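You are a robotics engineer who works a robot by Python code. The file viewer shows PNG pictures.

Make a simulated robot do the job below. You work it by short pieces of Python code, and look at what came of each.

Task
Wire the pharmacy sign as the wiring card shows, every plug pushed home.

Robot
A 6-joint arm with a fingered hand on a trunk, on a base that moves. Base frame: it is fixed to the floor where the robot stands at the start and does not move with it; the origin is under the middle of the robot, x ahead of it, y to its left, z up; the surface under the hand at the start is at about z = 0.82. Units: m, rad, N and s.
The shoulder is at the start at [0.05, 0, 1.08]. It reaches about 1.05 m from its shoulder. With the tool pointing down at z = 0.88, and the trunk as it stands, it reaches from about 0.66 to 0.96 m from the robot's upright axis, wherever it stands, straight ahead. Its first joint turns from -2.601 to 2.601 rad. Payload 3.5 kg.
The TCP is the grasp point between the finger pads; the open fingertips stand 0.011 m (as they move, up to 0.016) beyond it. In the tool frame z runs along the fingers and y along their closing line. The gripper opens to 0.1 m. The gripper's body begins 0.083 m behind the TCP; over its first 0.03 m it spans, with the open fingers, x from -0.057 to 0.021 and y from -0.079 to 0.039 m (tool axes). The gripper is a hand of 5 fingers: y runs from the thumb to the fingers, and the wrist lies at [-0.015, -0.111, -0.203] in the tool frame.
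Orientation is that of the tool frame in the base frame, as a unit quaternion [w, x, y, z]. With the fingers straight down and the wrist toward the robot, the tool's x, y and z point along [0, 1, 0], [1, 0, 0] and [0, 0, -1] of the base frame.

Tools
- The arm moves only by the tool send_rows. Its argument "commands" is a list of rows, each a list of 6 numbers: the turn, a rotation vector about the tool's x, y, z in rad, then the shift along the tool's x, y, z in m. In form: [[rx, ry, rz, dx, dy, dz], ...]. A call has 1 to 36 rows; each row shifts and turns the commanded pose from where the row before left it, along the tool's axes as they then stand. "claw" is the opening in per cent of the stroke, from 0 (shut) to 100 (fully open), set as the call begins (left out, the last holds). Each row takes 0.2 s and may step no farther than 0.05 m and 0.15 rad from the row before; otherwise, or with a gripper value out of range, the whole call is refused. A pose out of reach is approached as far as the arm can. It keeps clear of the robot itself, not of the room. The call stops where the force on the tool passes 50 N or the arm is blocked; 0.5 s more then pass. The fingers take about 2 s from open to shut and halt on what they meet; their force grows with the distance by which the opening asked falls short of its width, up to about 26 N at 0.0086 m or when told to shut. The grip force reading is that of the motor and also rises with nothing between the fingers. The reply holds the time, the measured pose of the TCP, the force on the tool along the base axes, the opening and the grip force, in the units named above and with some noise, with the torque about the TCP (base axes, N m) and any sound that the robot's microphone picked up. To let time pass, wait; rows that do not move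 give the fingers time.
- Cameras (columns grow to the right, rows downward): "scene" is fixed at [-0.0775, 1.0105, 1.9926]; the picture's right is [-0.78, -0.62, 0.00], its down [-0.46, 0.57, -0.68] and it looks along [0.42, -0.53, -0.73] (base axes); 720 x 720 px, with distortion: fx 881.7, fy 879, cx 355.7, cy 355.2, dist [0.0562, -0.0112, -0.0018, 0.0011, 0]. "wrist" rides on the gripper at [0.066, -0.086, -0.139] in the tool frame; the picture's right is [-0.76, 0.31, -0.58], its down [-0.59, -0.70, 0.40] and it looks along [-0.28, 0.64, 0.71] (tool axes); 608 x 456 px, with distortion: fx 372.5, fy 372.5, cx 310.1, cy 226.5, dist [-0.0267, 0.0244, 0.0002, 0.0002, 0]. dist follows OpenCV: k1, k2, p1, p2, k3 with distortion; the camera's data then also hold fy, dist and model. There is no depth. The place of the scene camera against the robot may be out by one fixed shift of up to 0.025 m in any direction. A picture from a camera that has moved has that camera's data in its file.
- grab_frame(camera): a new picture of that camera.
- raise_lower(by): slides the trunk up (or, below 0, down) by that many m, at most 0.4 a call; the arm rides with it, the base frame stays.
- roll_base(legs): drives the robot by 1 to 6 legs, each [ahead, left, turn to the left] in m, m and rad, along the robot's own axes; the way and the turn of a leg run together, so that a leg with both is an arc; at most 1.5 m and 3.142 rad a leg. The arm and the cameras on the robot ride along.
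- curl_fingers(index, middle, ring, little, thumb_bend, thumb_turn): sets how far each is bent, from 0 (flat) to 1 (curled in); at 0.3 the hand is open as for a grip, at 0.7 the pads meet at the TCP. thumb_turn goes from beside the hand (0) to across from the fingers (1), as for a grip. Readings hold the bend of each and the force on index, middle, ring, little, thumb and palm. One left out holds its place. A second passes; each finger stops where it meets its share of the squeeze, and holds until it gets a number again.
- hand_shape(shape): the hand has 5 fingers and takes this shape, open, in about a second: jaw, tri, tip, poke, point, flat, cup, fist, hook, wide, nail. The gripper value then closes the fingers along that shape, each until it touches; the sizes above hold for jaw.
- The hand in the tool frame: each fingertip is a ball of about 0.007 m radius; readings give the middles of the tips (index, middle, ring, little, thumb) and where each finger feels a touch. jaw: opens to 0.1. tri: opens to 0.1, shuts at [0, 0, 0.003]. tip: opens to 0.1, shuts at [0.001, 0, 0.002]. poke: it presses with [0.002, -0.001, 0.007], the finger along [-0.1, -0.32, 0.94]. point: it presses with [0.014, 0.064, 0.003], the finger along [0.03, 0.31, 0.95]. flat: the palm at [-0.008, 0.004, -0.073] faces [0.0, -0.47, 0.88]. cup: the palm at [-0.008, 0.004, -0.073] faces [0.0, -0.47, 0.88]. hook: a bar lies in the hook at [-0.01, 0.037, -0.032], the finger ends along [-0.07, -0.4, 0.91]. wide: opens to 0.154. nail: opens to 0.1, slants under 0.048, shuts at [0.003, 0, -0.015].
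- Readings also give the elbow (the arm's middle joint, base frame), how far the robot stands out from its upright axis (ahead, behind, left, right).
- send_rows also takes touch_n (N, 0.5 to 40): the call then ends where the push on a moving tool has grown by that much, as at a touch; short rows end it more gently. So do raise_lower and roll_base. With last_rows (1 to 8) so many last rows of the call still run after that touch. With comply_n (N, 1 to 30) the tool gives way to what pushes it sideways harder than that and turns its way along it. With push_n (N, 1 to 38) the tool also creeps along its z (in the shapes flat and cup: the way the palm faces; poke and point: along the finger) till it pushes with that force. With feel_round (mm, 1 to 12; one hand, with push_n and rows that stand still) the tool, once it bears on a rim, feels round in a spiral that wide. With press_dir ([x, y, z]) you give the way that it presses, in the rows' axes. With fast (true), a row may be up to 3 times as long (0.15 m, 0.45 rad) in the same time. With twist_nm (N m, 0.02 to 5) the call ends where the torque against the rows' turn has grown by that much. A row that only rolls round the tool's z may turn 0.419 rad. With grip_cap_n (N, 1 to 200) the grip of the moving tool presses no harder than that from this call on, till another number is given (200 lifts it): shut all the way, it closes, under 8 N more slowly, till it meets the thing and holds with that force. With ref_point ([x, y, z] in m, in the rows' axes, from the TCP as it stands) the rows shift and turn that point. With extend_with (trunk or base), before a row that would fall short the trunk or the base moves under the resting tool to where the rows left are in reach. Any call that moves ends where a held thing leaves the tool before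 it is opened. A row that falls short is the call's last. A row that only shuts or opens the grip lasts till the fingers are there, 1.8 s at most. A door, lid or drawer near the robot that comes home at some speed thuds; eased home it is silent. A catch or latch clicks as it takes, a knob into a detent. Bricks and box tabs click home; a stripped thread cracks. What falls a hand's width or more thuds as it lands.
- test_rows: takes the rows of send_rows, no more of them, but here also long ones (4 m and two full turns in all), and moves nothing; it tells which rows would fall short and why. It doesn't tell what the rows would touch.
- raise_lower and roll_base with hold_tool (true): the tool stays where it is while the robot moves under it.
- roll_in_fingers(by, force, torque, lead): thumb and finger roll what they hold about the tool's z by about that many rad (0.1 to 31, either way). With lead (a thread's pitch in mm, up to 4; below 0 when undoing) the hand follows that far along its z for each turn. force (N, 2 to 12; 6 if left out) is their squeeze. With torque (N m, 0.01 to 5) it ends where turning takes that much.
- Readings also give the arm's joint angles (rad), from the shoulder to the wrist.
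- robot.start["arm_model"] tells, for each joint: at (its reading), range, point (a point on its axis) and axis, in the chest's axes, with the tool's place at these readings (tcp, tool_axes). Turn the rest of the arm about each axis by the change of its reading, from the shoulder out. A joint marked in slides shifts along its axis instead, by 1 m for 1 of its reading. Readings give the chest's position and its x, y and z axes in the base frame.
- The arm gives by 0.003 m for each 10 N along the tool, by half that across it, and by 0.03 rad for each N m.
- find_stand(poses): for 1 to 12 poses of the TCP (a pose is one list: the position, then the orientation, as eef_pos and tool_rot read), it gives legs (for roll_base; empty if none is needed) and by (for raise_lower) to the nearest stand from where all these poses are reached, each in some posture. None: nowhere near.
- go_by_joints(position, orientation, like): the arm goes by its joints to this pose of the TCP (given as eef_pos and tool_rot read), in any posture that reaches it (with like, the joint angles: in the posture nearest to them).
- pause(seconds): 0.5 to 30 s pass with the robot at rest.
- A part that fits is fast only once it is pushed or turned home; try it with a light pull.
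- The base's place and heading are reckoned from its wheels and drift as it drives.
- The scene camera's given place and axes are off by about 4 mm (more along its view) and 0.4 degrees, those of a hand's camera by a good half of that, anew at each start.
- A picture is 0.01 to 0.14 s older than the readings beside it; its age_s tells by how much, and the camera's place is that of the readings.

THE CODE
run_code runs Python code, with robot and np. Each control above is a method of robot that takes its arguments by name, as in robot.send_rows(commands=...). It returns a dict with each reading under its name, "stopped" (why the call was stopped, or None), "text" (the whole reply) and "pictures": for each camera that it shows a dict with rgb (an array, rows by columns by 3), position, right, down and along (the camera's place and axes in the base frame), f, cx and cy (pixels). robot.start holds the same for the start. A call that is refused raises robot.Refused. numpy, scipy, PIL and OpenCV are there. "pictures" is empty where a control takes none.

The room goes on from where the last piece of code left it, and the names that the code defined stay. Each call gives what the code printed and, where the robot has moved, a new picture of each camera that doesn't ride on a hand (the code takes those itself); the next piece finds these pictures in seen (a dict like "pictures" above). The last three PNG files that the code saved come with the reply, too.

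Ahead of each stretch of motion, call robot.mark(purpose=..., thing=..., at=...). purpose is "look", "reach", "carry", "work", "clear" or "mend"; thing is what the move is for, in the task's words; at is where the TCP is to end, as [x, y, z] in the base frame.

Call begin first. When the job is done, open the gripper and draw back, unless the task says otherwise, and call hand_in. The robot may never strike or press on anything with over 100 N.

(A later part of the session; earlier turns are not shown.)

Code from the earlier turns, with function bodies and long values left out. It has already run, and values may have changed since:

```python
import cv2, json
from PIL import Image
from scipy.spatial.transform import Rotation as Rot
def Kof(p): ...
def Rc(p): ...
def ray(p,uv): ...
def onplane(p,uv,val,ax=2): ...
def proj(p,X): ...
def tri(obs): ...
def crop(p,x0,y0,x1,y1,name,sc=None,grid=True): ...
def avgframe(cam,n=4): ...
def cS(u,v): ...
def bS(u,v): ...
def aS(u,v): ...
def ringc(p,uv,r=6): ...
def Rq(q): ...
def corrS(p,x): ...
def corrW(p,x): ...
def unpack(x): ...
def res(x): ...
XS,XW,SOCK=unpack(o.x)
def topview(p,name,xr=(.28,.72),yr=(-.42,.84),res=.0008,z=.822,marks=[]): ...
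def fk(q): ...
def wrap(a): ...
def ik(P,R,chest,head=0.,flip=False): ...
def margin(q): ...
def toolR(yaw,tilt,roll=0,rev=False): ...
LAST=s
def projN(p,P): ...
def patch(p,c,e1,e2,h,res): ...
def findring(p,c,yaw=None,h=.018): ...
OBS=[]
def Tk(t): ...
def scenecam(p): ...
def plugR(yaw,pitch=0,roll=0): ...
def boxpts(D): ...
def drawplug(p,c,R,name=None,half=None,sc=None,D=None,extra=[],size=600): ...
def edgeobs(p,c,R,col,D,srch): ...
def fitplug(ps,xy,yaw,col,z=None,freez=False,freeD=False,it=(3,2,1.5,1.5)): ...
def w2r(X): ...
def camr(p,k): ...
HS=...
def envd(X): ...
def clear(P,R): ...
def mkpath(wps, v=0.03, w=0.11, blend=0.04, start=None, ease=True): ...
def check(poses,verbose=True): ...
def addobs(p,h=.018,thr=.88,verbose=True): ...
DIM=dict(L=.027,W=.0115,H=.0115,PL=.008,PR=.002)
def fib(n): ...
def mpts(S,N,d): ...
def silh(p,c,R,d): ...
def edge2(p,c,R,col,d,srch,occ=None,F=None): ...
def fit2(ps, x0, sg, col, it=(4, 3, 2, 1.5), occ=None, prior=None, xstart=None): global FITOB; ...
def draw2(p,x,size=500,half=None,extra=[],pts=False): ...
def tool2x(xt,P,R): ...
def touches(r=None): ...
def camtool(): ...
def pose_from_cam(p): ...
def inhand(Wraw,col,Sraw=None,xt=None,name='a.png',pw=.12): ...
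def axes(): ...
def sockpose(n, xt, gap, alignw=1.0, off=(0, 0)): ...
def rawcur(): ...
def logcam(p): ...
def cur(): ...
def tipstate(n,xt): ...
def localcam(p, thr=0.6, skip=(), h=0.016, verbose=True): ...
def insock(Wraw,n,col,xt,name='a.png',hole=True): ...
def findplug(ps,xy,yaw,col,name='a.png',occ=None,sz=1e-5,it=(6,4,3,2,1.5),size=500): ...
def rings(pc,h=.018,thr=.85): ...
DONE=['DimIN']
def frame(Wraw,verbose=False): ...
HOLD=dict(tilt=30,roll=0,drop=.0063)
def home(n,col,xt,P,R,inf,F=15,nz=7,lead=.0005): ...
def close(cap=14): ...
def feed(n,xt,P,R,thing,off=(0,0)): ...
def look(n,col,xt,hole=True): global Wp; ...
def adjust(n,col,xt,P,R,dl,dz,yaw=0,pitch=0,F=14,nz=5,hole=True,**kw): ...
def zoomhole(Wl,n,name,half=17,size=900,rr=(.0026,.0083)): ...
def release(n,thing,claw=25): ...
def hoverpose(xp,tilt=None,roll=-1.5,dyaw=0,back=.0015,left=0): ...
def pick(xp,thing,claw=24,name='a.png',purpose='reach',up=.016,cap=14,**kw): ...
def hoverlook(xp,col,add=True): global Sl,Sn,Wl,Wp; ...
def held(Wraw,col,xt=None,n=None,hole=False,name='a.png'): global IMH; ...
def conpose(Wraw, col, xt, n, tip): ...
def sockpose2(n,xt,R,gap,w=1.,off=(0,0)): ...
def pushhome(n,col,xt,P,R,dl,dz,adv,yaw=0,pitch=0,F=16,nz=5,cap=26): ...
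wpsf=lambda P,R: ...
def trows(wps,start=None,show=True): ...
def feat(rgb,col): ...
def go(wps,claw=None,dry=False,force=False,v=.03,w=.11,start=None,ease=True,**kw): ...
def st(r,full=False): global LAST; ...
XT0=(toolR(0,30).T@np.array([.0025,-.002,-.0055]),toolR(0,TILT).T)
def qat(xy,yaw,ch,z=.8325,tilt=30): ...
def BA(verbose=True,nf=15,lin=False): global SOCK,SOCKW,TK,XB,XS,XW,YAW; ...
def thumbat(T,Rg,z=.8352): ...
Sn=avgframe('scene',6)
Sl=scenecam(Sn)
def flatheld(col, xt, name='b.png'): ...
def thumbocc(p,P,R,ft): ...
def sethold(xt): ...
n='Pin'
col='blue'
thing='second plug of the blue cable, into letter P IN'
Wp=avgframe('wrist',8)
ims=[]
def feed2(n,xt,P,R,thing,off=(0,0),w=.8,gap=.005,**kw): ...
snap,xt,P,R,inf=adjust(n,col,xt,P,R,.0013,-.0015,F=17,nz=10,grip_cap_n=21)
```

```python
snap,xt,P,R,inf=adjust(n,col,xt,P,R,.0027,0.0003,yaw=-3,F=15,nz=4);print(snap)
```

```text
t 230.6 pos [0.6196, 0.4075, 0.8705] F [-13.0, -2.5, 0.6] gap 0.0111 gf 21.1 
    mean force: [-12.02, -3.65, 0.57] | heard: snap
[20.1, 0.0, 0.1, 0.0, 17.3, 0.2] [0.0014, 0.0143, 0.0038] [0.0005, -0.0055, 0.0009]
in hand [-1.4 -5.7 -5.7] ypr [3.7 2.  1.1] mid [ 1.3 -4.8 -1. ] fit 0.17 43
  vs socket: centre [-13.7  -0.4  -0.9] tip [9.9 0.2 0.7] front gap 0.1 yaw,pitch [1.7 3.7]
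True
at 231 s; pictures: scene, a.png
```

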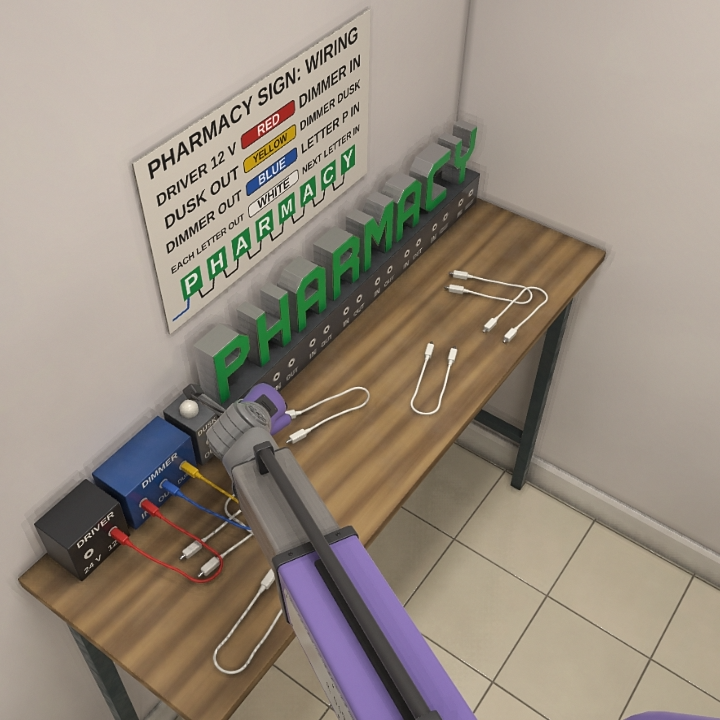

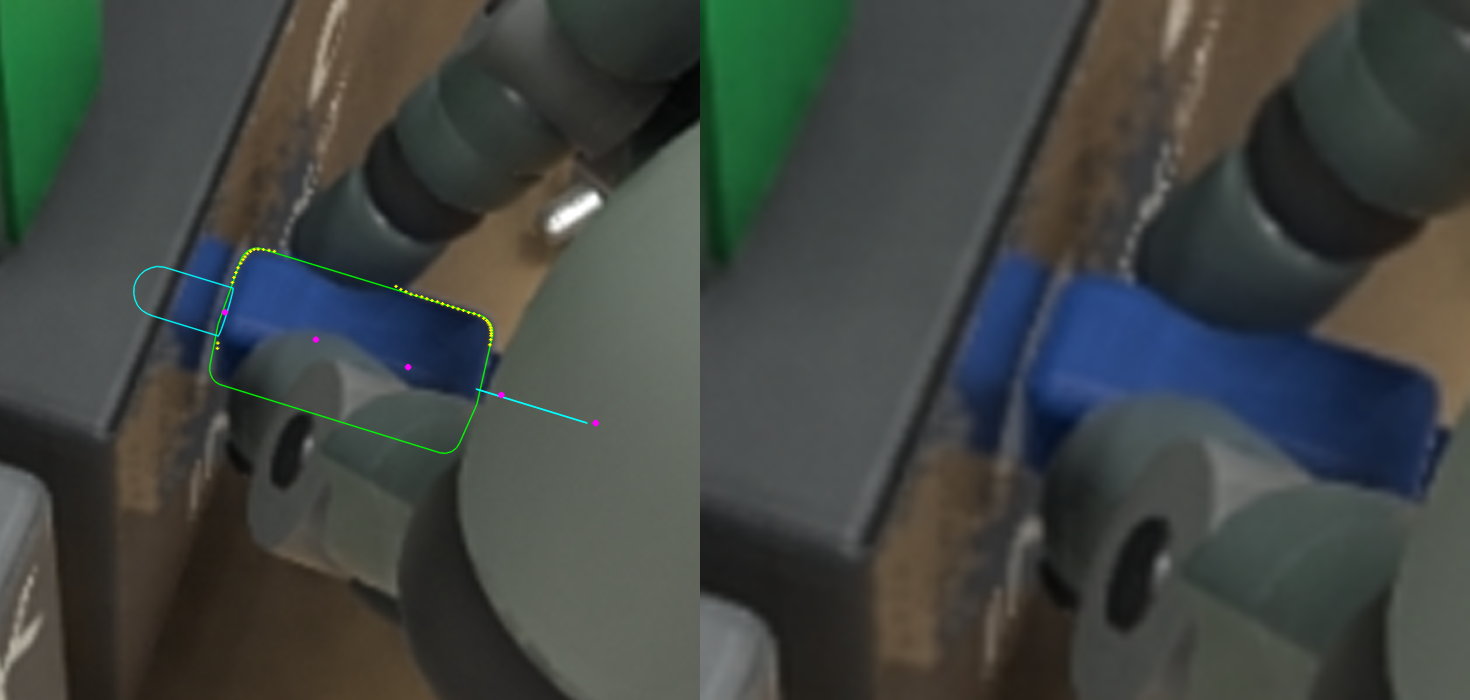

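```python
ob=[o for o in OBS if o['k']==2][0];Wo=corrW(ob['p'],XW+ob['d'])
a=onplane(Wo,np.array([360,472])/2,.826);b=onplane(Wo,np.array([459,512])/2,.826);print(a,b)
xD1=findplug([Wo],a[:2],50,'white','a.png');xD2=findplug([Wo],b[:2],75,'white','b.png')
Pt,Rg,Ph=hoverpose(xD1);print(Pt,Ph,clear(Pt,Rg),clear(Ph,Rg))
```

```text
[0.5887 0.3313 0.826 ] [0.5462 0.3545 0.826 ]
plug [0.589  0.3323 0.8258] yaw 54.3 0.17 72
plug [0.5467 0.3544 0.8258] yaw 73.6 0.22 70
[0.5874 0.3292 0.8327] [0.5667 0.3088 0.8622] (np.float64(0.00902531093564741), 7) (np.float64(0.038551462057859316), 7)
at 231 s; pictures: a.png, b.png
```

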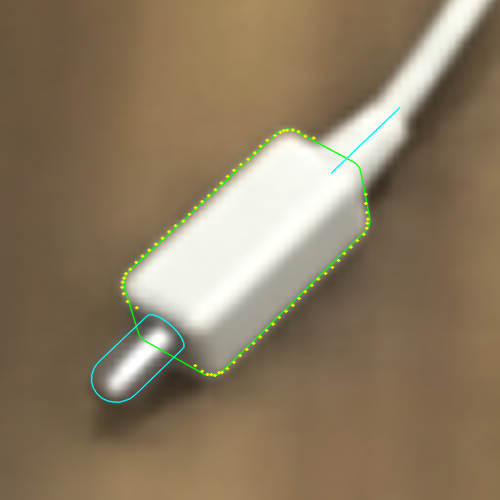

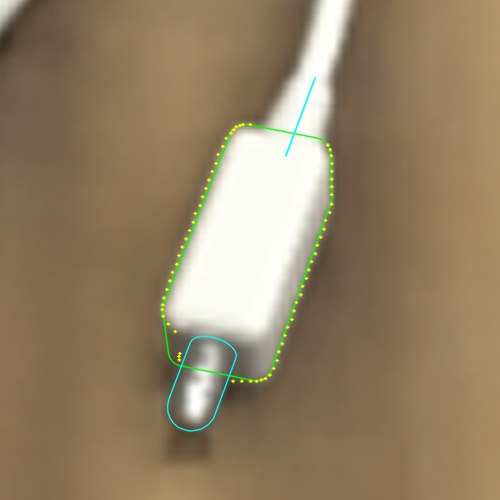

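```python
P,R=release('Pin',thing)
thing='first plug of white cable P-H';col='white'
wps=[(P+[-.022,0,.036],R,.02),(np.array([.572,.345,.905]),toolR(30,30)),(Ph,Rg,.02)]
robot.mark(purpose='reach',thing=thing,at=Pt.tolist())
go(wps,claw=24);print(LAST['fingertips'][0],LAST['fingertips'][4])
xp=hoverlook(xD1,col)
```

```text
t 232.7 pos [0.6203, 0.4095, 0.8703] F [0.1, -0.7, -0.4] gap 0.0243 gf 0.0 
    mean force: [-0.4, -0.46, 0.36]
[0.0002, 0.0201, 0.0033] [-0.0002, -0.02, 0.0029] [0.0, 0.0, 0.0, 0.1, 0.0, 0.0]
rows 13 margin 0.56 at 12 [ 0.84  1.34  0.    0.22  0.77 -0.85 -0.42] clear 0.026 (part 8 at 0) jump 0.29
t 235.7 pos [0.5658, 0.3075, 0.862] F [-0.1, 1.1, 0.2] gap 0.0233 gf 0.1 
  err [-1.5314  0.6081 -0.0044] [ 0.13  0.1  -0.  ]
[0.0004, 0.0192, 0.0037] [-0.0002, -0.02, 0.0029]
plug [0.589  0.3351 0.8258] yaw 54.5 0.16 110
at 236 s; pictures: scene, c.png, a.png
```

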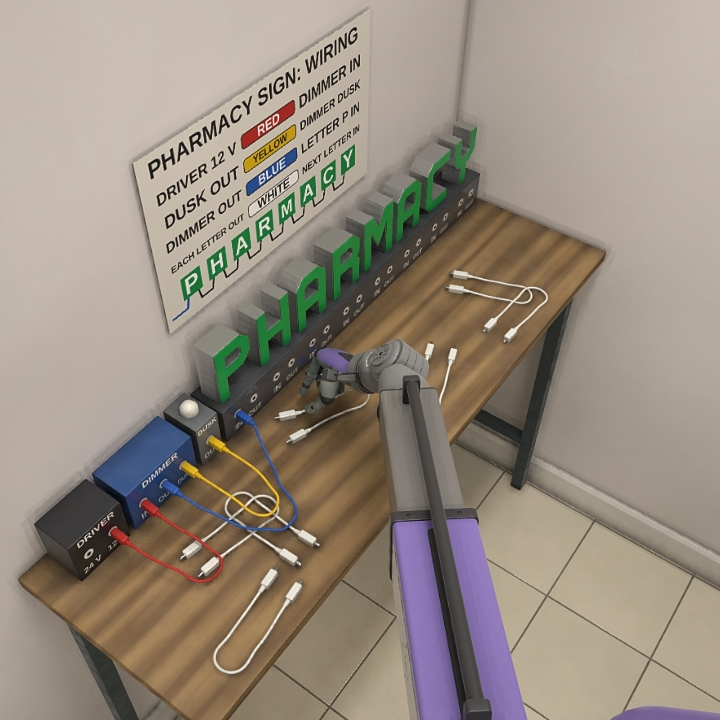

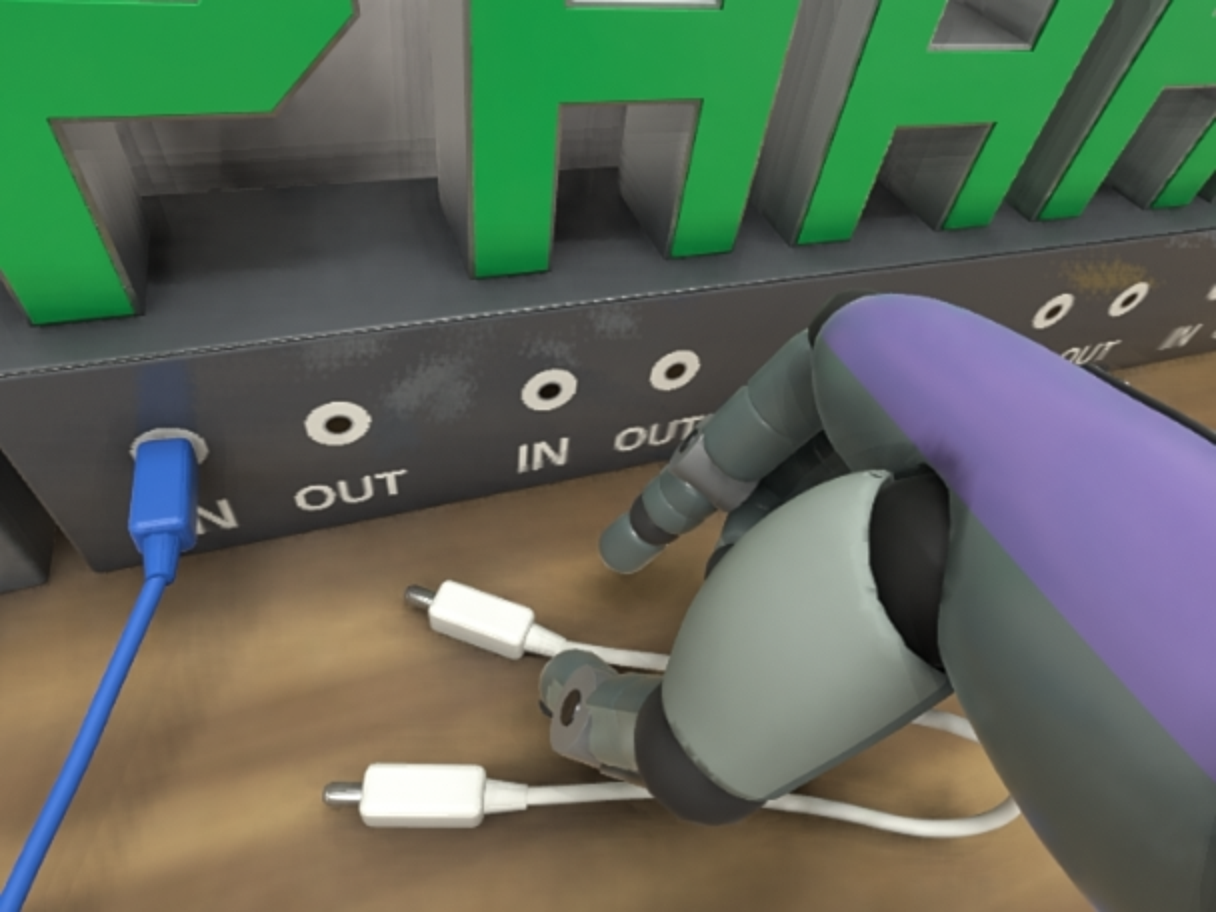

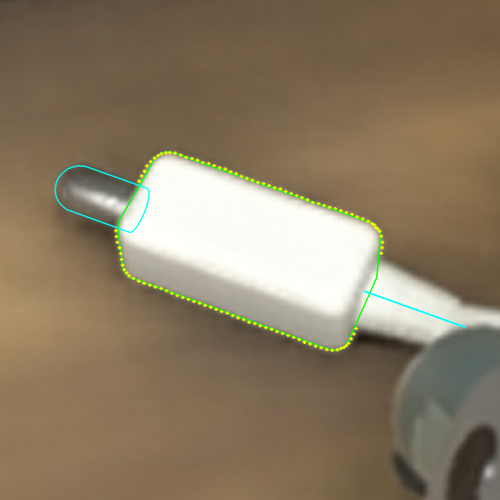

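```python
ok=pick(xp,thing,claw=24,cap=20,back=.002);print(ok,touches())
xt=flatheld(col,XT0)
```

```text
rows 15 margin 0.53 at 14 [ 0.79  1.29  0.    0.22  0.79 -0.78 -0.43] clear 0.003 (part 7 at 14) jump 0.01
t 239.2 pos [0.5891, 0.3306, 0.8331] F [-0.3, -0.8, 0.5] gap 0.0233 gf 0.0 STOP stopped in row 15: the force on the tool changed by as much as
  err [ 1.8023 -0.7642  7.2507] [-0.24 -0.24  0.18]
[0.0, 0.0, 0.1, 0.0, 0.1, 0.0] TCP z 0.8335
t 241.3 pos [0.5889, 0.3306, 0.8327] F [-0.3, -0.5, 0.8] gap 0.006 gf 8.6 
[10.8, 0.0, 0.0, 0.0, 12.0, 0.0] [0.002, 0.012, 0.0032] [0.0012, -0.0091, 0.0031]
True [[0.0017, 0.0099, 0.0026], None, None, None, [0.0001, -0.0046, 0.0041]]
flat in hand [ 3.6 -3.4 -5.8] ypr [ 0.2 -0.1  0.3] z 0.8273 0.11 54
at 241 s; pictures: scene, a.png, b.png
```

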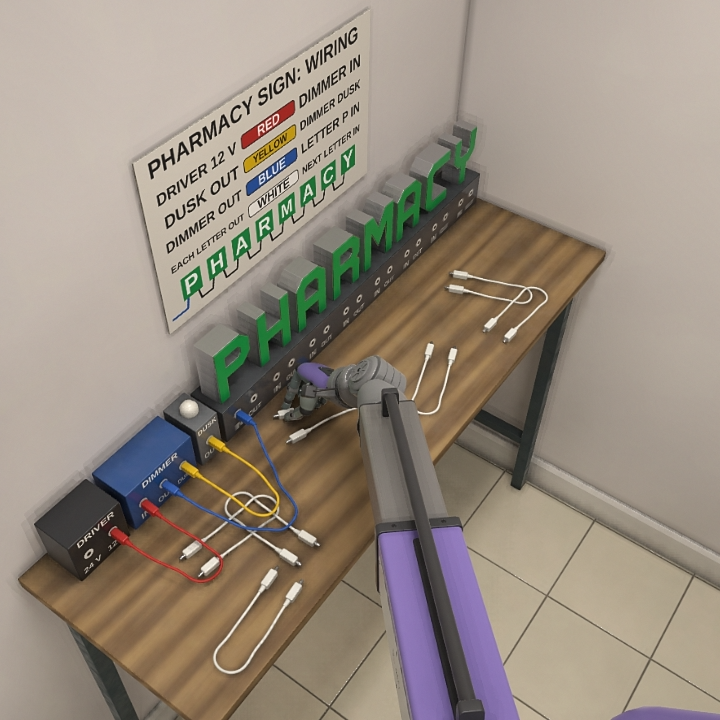

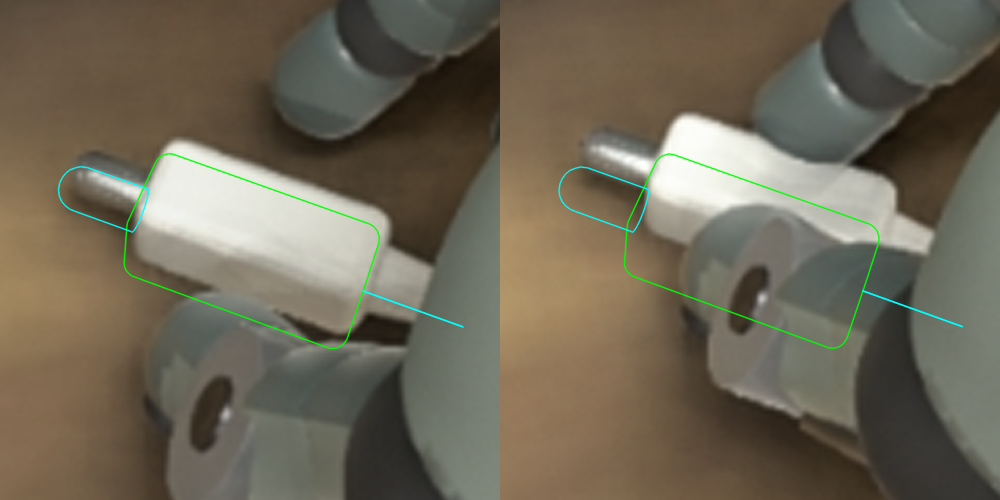

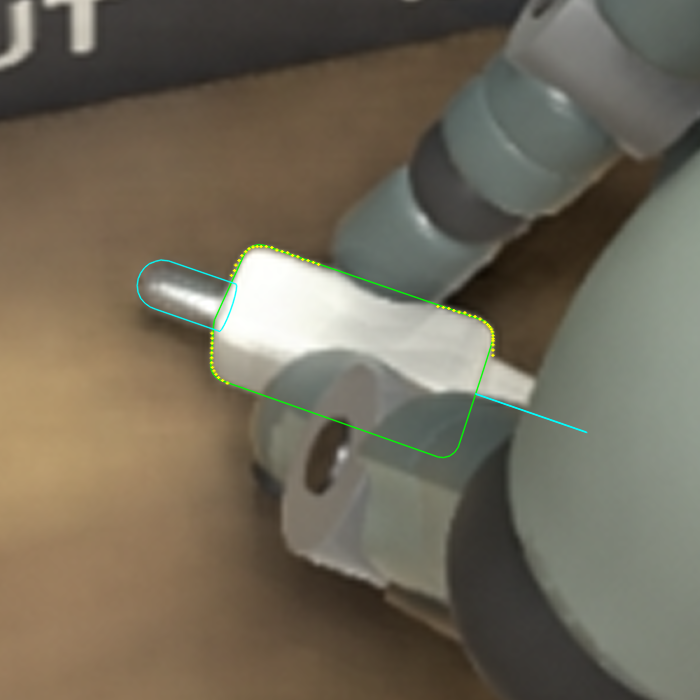

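```python
def arrive(n,col,xt):
    global Wp,Sn,Sl
    print(LAST['finger forces'],LAST['fingertips'][0],LAST['fingertips'][4])
    Wp=avgframe('wrist');addobs(Wp,verbose=False);o=held(Wp,col,xt,n);Image.fromarray(Wp['rgb']).resize((1216,912),Image.BICUBIC).save('c.png');return o
n='Hin';thing='first plug of white cable P-H, into letter H IN'
HOLD.update(yaw=np.radians(-1.),sy=.015,drop=.0056)
Pp,Rp=sockpose(n,xt,.016,0);P,R=cur()
wps=[(P+[-.002,-.004,.022],toolR(48,30,-1),.012),(Pp+[-.004,0,0],toolR(10,30),.02),(Pp,Rp,.015)]
robot.mark(purpose='carry',thing=thing,at=Pp.tolist())
go(wps,grip_cap_n=21)
xt,P,R,inf=arrive(n,col,xt)
```

```text
rows 12 margin 0.55 at 0 [ 0.79  1.3   0.    0.22  0.78 -0.78 -0.41] clear 0.012 (part 7 at 0) jump 0.24
t 244.3 pos [0.593, 0.3072, 0.8703] F [0.5, -0.1, -0.1] gap 0.0065 gf 9.6 
  err [ 1.2342 -0.6286 -1.4041] [ 0.25 -0.14 -0.27]
[9.2, 0.1, 0.0, 0.0, 9.3, 0.0] [0.0005, 0.0145, 0.0038] [0.0012, -0.0091, 0.0031]
in hand [ 3.6 -3.2 -5.5] ypr [-1.   2.4 -1.2] mid [ 2.2 -2.8 -2.1] fit 0.21 57
  vs socket: centre [-39.6   0.2  -1. ] tip [-15.9  -0.4   0. ] front gap 25.9 yaw,pitch [-1.4  2.5]
at 244 s; pictures: scene, a.png, c.png
```

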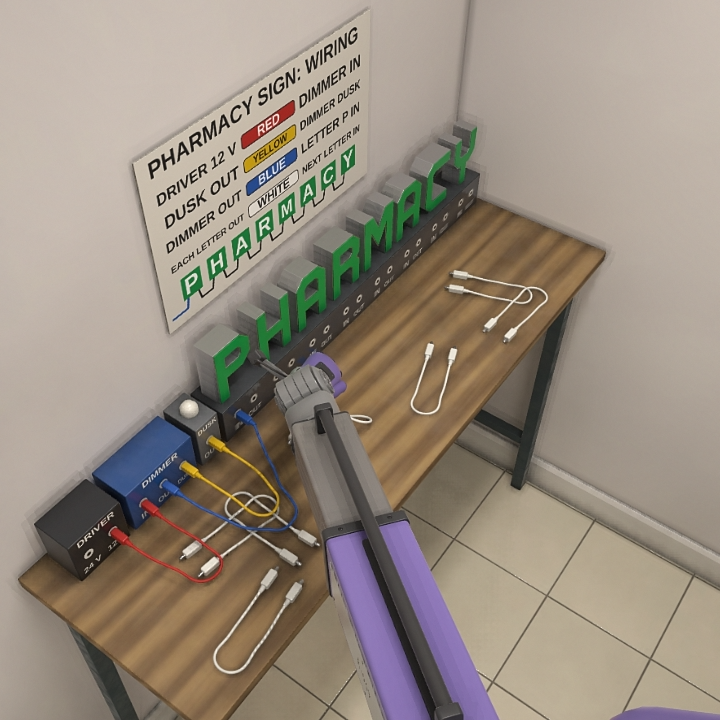

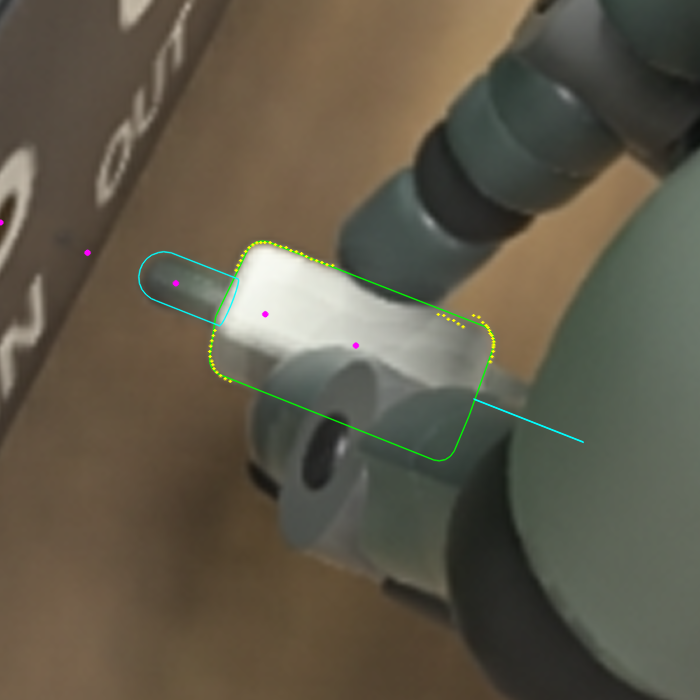

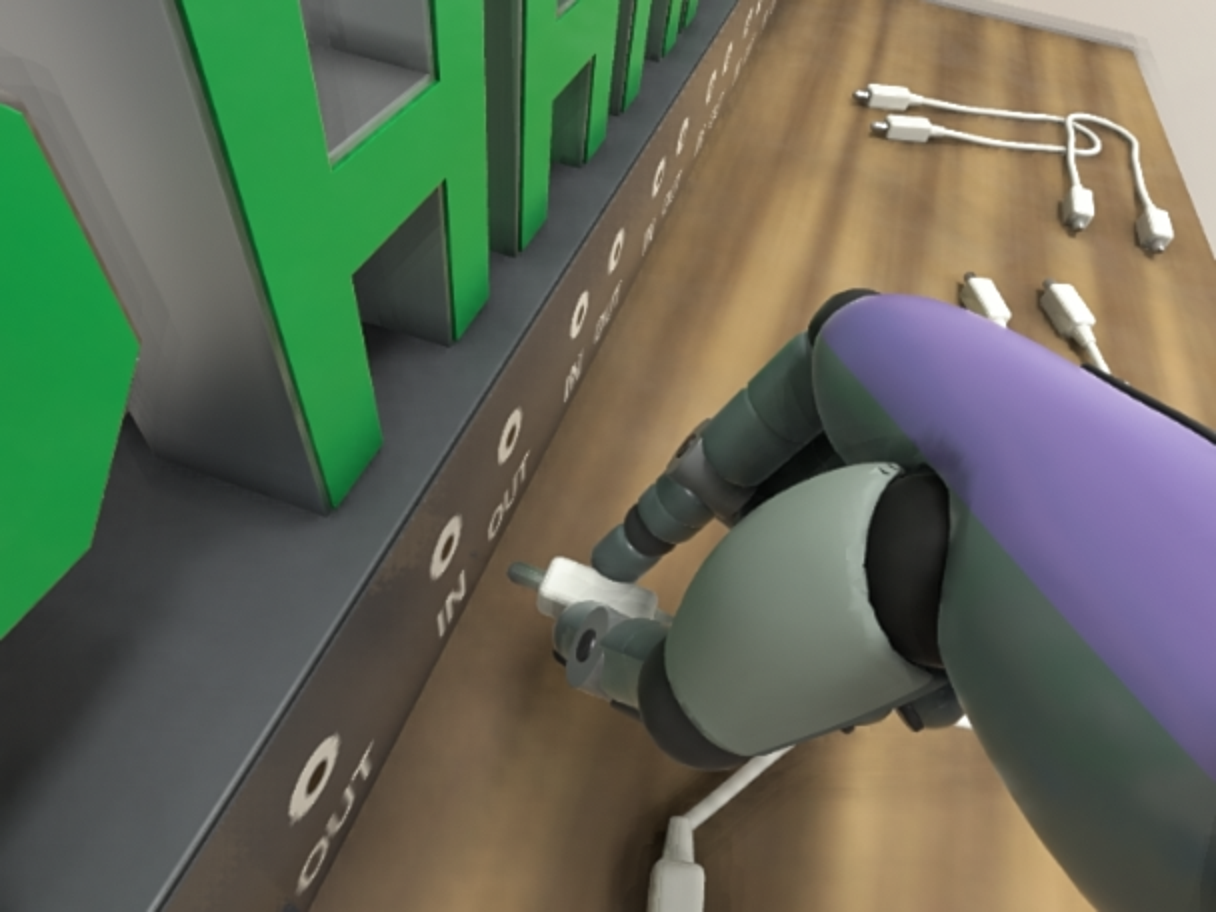

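```python
_feat0=feat
def feat(rgb,col):
    if col!='white':return _feat0(rgb,col)
    f=rgb.astype('f4');r,b=f[...,0],f[...,2]
    return np.clip(np.log((b+10)/(r+10)),-.5,-.13)*170+np.clip(b-60,0,80)*.8
xt,P,R,inf=held(Wp,col,xt,n,name='b.png')
feed2(n,xt,P,R,thing,w=1.,grip_cap_n=21)
xt,P,R,inf=look(n,col,xt,False)
```

```text
in hand [ 3.7 -3.2 -5.5] ypr [-1.1  2.  -0.5] mid [ 2.2 -2.8 -2.1] fit 0.16 56
  vs socket: centre [-39.5   0.1  -1. ] tip [-15.8  -0.5  -0.1] front gap 25.8 yaw,pitch [-1.4  2.1]
rows 11 margin 0.65 at 10 [ 0.6   1.36  0.    0.2  -0.42 -0.65  1.32] clear 0.021 (part 2 at 10) jump 0.01
t 247.0 pos [0.6115, 0.3062, 0.8717] F [-1.2, 0.5, 0.0] gap 0.0079 gf 12.5 STOP stopped in row 10: the force on the tool changed by as much as
  err [-5.4688 -0.4943  1.1458] [-0.03 -0.08  0.19]
[12.4, 0.0, 0.1, 0.1, 12.2, 0.0] [0.002, 0.0139, 0.0032] [0.0012, -0.0091, 0.0031]
in hand [ 3.8 -3.6 -5.6] ypr [-1.  -0.8  1.5] mid [ 2.7 -2.6 -2.1] fit 0.17 56
  vs socket: centre [-21.1  -0.4   0.9] tip [ 2.6 -0.3 -0.2] front gap 7.4 yaw,pitch [ 0.3 -2.7]
at 247 s; pictures: scene, b.png, a.png
```

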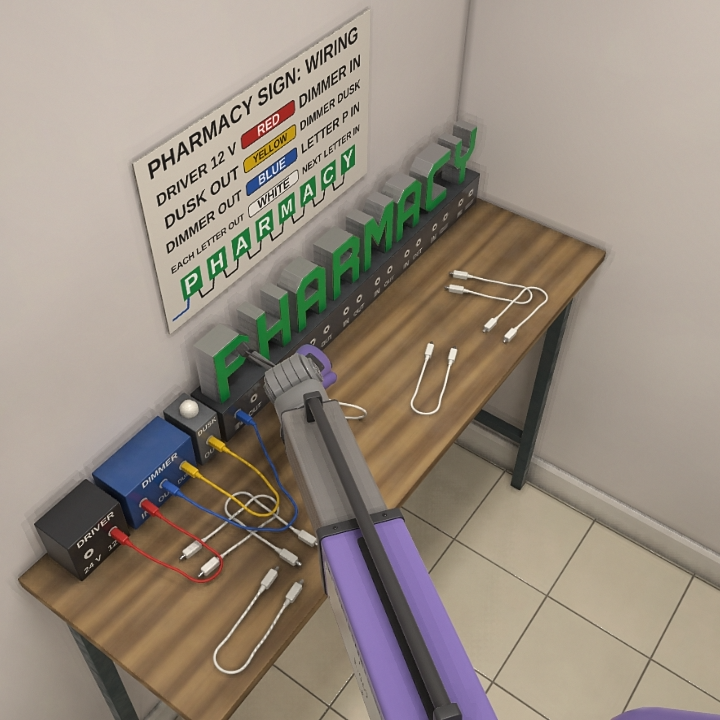

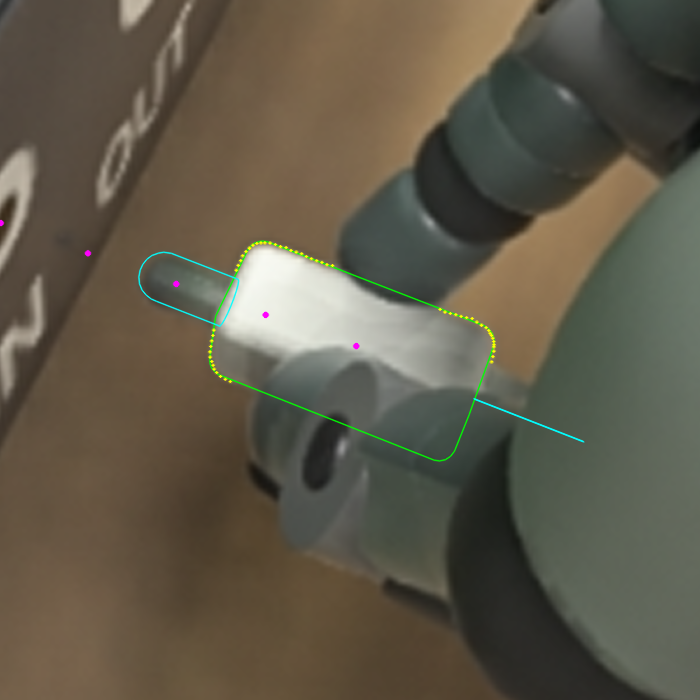

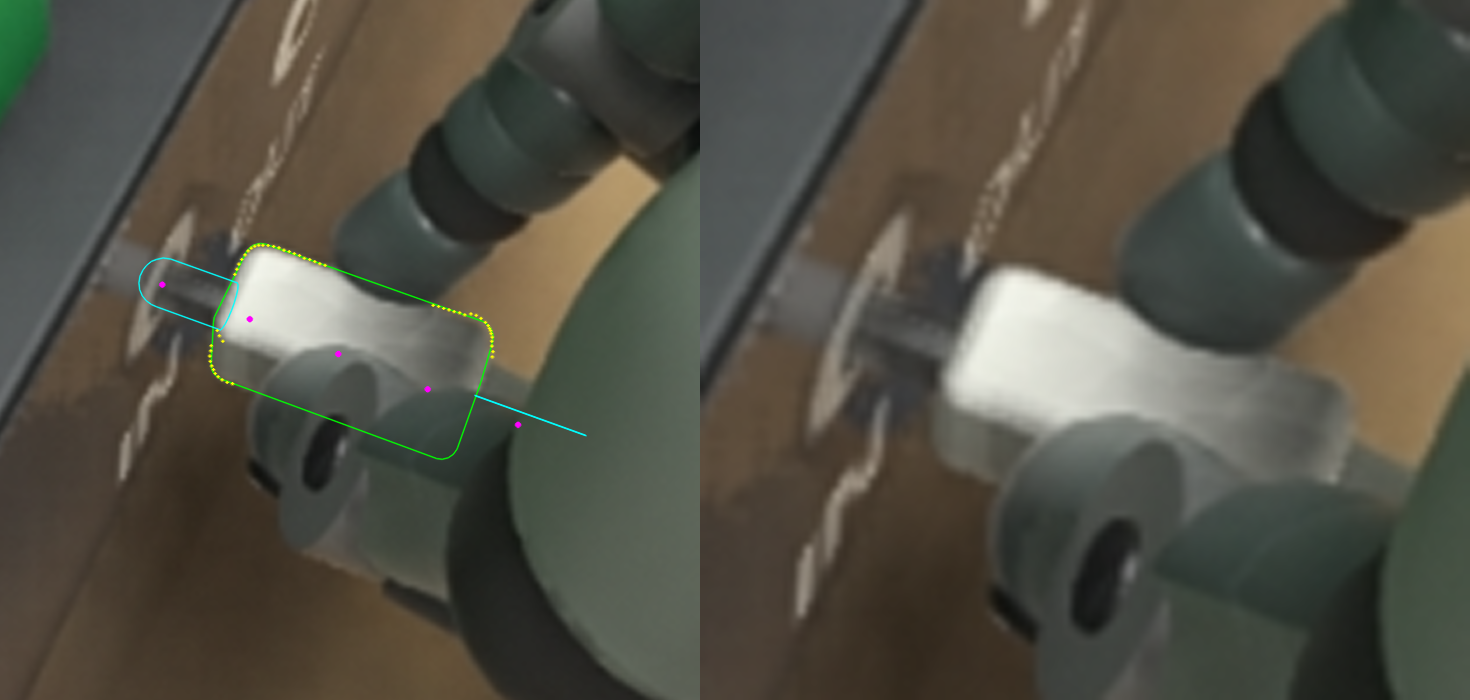

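```python
def drive(n,col,xt,P,R,inf,dl=.0027,dz=-.0013,yaw=-3,F=16,nz=5,cap=21,n2=7):
    d,l,Z=axes();c=inf['c'];P1=P+l*(.0004-c[1])-Z*c[2];P2=P1+l*dl+Z*dz;R2=Rot.from_rotvec(Z*np.radians(yaw)).as_matrix()@R
    poses=[((P+P1)/2,R),(P1,R)]+[(P1+(P2-P1)*t,Rot.from_rotvec(Z*np.radians(yaw)*t).as_matrix()@R) for t in np.arange(1,n2+1)/n2]
    assert check([(p+d*.011,r) for p,r in poses],False)
    rows=[];p0,r0=P,R
    for p,r in poses:rows.append([*Rot.from_matrix(r0.T@r).as_rotvec(),*(r0.T@(p-p0))]);p0,r0=p,r
    r=st(robot.send_rows(commands=rows+[[0]*6]*nz,push_n=F,press_dir=(R.T@d).tolist(),grip_cap_n=cap));print(LAST['finger forces'],LAST['fingertips'][0],LAST['fingertips'][4])
    return ('snap' in r['text'],)+look(n,col,xt,True)
snap,xt,P,R,inf=drive(n,col,xt,P,R,inf);print(snap)
```

```text
t 250.0 pos [0.6225, 0.3093, 0.8724] F [-15.4, -3.9, 4.1] gap 0.0067 gf 21.2 
    mean force: [-12.56, -3.11, 3.2] | heard: snap
[23.9, 0.0, 0.0, 0.1, 21.1, 0.0] [0.0004, 0.0133, 0.0035] [-0.0004, -0.0058, 0.0019]
in hand [ 4.  -4.6 -5.5] ypr [2.  1.6 8.3] mid [ 1.1 -4.9 -1.6] fit 0.25 47
  vs socket: centre [-10.5   0.2   0.2] tip [13.2  0.1 -0.2] front gap -3.2 yaw,pitch [-0.3 -0.9]
True
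at 250 s; pictures: scene, a.png
```

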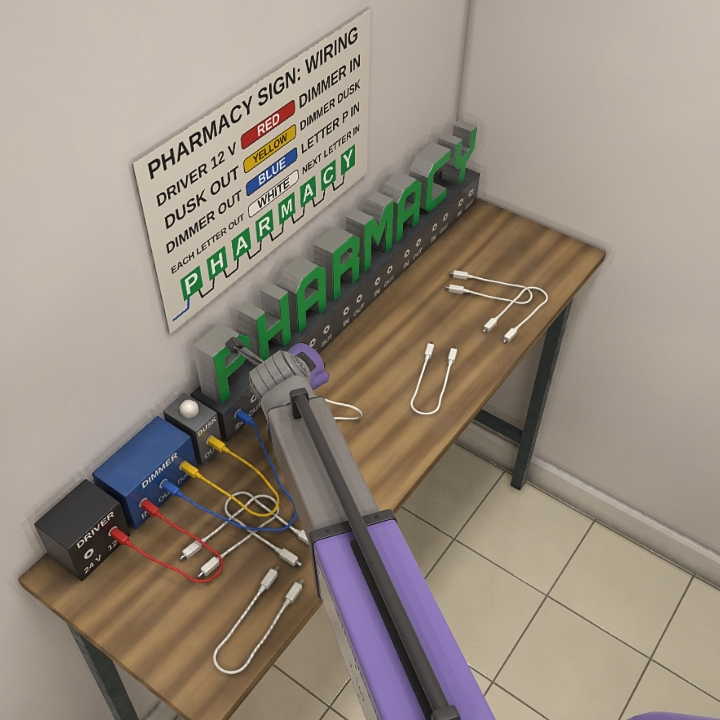

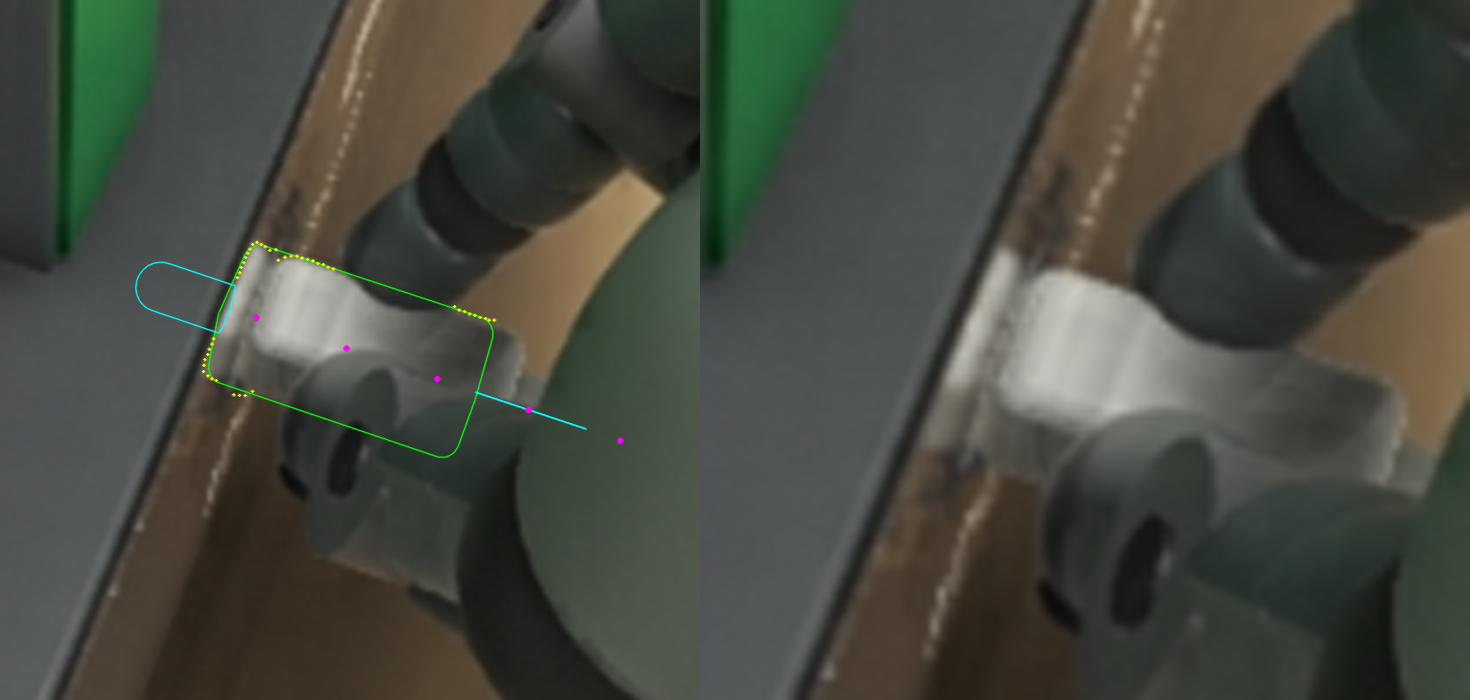

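```python
Image.fromarray(Wp['rgb']).resize((1216,912),Image.BICUBIC).save('c.png')
Wl,_,_=frame(Wp);print(projN(Wl,xD2[:3])*2)
```

```text
[814.5652 967.6805]
at 250 s; pictures: c.png
```

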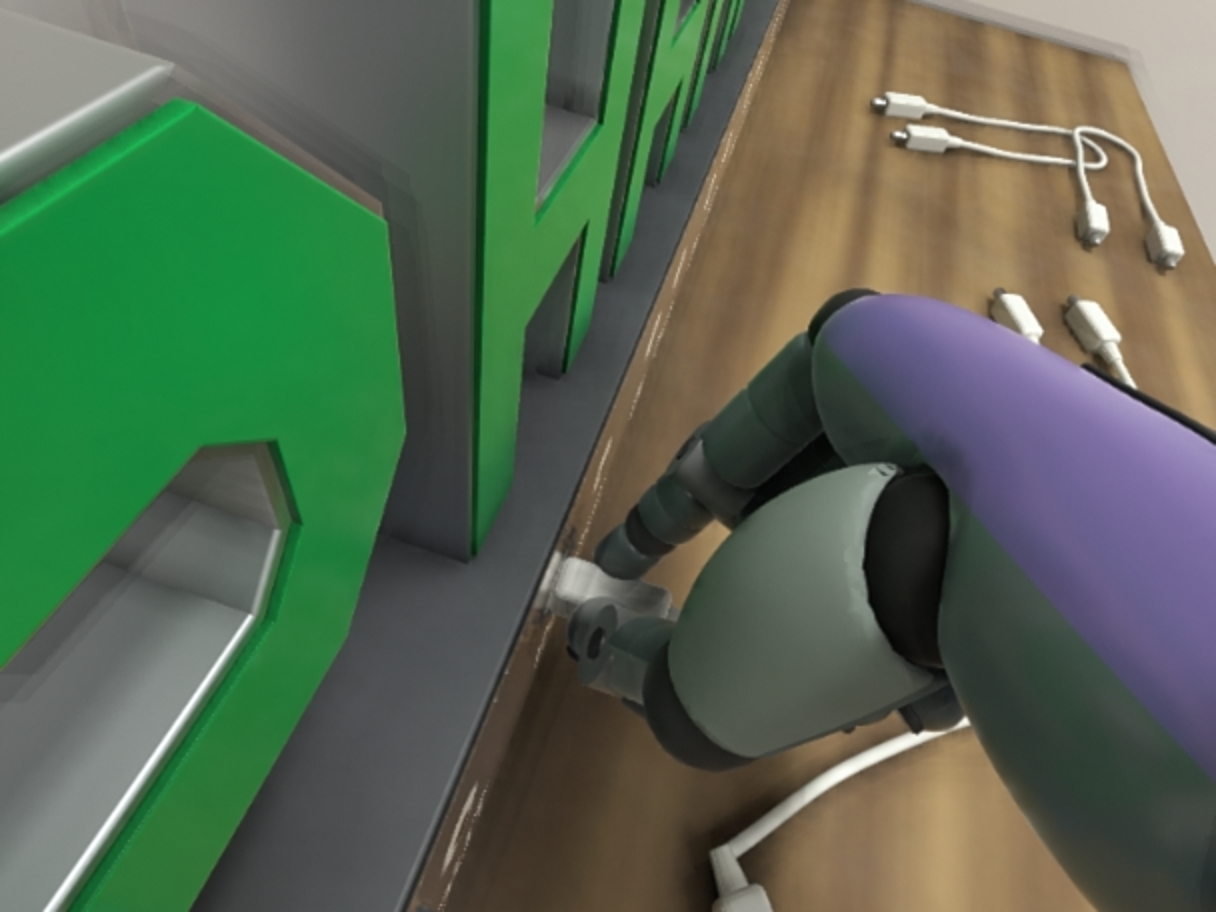

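```python
a=onplane(Wl,np.array([722,851])/2,.8275);b=onplane(Wl,np.array([739,899])/2,.8275);v=(b-a)/np.linalg.norm(b-a);print(a,b,np.degrees(np.arctan2(v[1],v[0])))
xe=xD2.copy();xe[:2]=(a+v*.023)[:2];xe[3]=np.arctan2(v[1],v[0]);Pt,Rg,Ph=hoverpose(xe);print(Pt,Ph)
P,R=cur()
wps=[(P+[-.022,0,.036],R,.02),(np.array([.572,.31,.912]),toolR(45,30)),(Ph+[0,0,.02],Rg,.025)]
print(go(wps,dry=True))
```

```text
[0.5739 0.3383 0.8275] [0.5675 0.3471 0.8275] 125.91504855732585
[0.5628 0.3544 0.8327] [0.5757 0.3284 0.8622]
rows 25 margin -0.31 at 24 [ 0.8   1.41  0.    0.39  0.75 -1.77 -1.24] clear -0.005 (part 4 at 24) jump 0.24
TEST(step 1): would fall short: row 21, 22, 23, 24 (row 21: joint 3 at its end (1 is at the shoulder); short by 0.002 m and 0.105 rad; no clear posture reaches the last pose from here; it does with the base 0.0 m ahead and -0.3 to the left; with extend_with the robot looks for a place from which the rows are in reach)
False
at 250 s; pictures: scene
```

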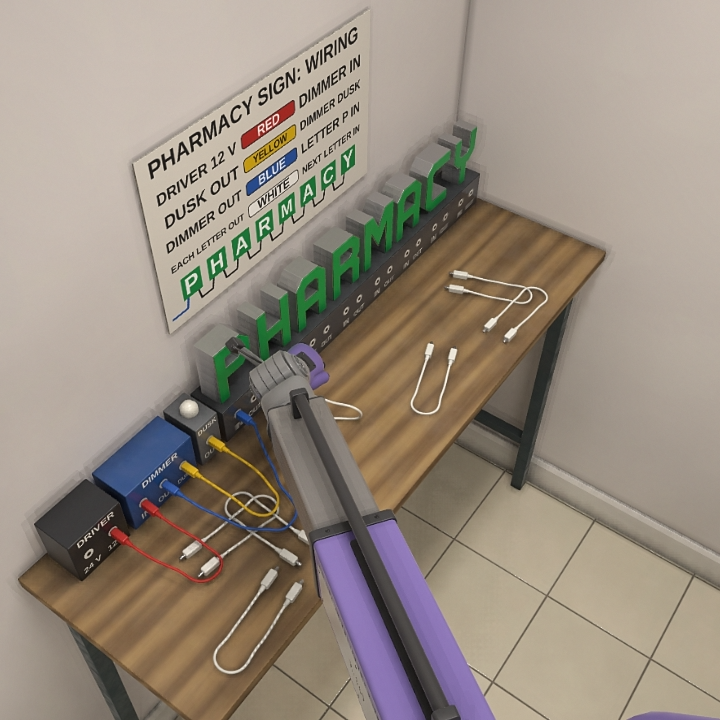

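```python
print(HS)
def plugclear(P,R,names=None):
    d,l,Z=axes();best=(9,None,None)
    for nme in (names or DONE):
        for s,rr in ((.007,.0075),(.02,.0075),(.032,.0035),(.045,.002),(.06,.002)):
            q=SOCK[nme]-d*s
            for i,(c,r) in enumerate(HS):
                v=np.linalg.norm(P+R@np.array(c)-q)-r-rr
                if v<best[0]:best=(round(v,4),nme,i,s)
    return best
ap=a.copy()
for h in (45,55,65,75,85,95):
    x=xe.copy();x[3]=np.radians(h);x[:2]=ap[:2]+plugR(x[3])[:2,0]*.023;Pt,Rg,_=hoverpose(x)
    print(h,Pt.round(3),clear(Pt,Rg),plugclear(Pt,Rg,['Hin','Pin']),round(margin(ik(Pt,Rg,np.array(LAST['chest position']))),2))
```

```text
[((-0.015, -0.111, -0.203), 0.047), ((-0.015, -0.078, -0.159), 0.045), ((0.066, -0.086, -0.139), 0.022), ((-0.018, -0.04, -0.115), 0.04), ((-0.018, 0.005, -0.09), 0.038), ((0.005, 0.03, -0.06), 0.014), ((-0.04, 0.025, -0.045), 0.012), ((-0.028, 0.012, -0.022), 0.009), ((0, -0.035, -0.06), 0.02)]
45 [0.588 0.352 0.833] (np.float64(0.00902531093564741), 7) (np.float64(0.0051), 'Hin', 6, 0.06) 0.62
55 [0.585 0.354 0.833] (np.float64(0.00902531093564741), 7) (np.float64(0.0022), 'Hin', 4, 0.06) 0.61
65 [0.583 0.356 0.833] (np.float64(0.00902531093564741), 7) (np.float64(-0.0007), 'Hin', 4, 0.06) 0.51
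75 [0.579 0.357 0.833] (np.float64(0.00902531093564741), 7) (np.float64(-0.0027), 'Hin', 4, 0.06) 0.39
85 [0.576 0.358 0.833] (np.float64(0.00902531093564741), 7) (np.float64(-0.0036), 'Hin', 4, 0.06) 0.27
95 [0.573 0.358 0.833] (np.float64(0.00902531093564741), 7) (np.float64(-0.0032), 'Hin', 4, 0.06) 0.15
at 250 s; pictures: none, as the robot has not moved
```

```python
P,R=release('Hin',thing)
thing='second plug of white cable P-H'
Rg=toolR(80,30,-1.5);M=plugR(xe[3]);Pd=thumbat(xe[:3]+M@[.022,.0135,0],Rg);Ph=Pd+Rg@np.array([-.010,0,-.046]);print(Pd,Ph)
wps=[(P+[-.022,0,.036],R,.02),(np.array([.575,.325,.908]),toolR(40,30)),(Ph,Rg,.025)]
robot.mark(purpose='reach',thing=thing,at=Pd.tolist())
go(wps,claw=25,w=.13);print(LAST['fingertips'][0],LAST['fingertips'][4])
xp=hoverlook(xe,col)
```

```text
t 251.3 pos [0.6212, 0.3107, 0.8692] F [0.6, 1.0, 0.2] gap 0.025 gf 0.1 
    mean force: [-0.72, -0.73, 0.17]
[0.0, 0.0227, 0.0034] [0.0003, -0.0197, 0.0033] [0.0, 0.0, 0.1, 0.0, 0.0, 0.0]
[0.5561 0.3621 0.8352] [0.5498 0.3311 0.87  ]
rows 16 margin 0.38 at 15 [ 0.87  1.36  0.    0.26  0.85 -1.2  -0.78] clear 0.014 (part 2 at 0) jump 0.27
t 254.8 pos [0.5496, 0.3312, 0.8686] F [-0.3, -0.2, 0.3] gap 0.0239 gf 0.0 
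  err [-2.2123  1.0664 -1.8533] [ 0.03 -0.18  0.06]
[0.0003, 0.0187, 0.0039] [-0.0001, -0.0204, 0.0028]
plug [0.5601 0.3576 0.8258] yaw 126.3 0.18 106
at 255 s; pictures: scene, c.png, a.png
```

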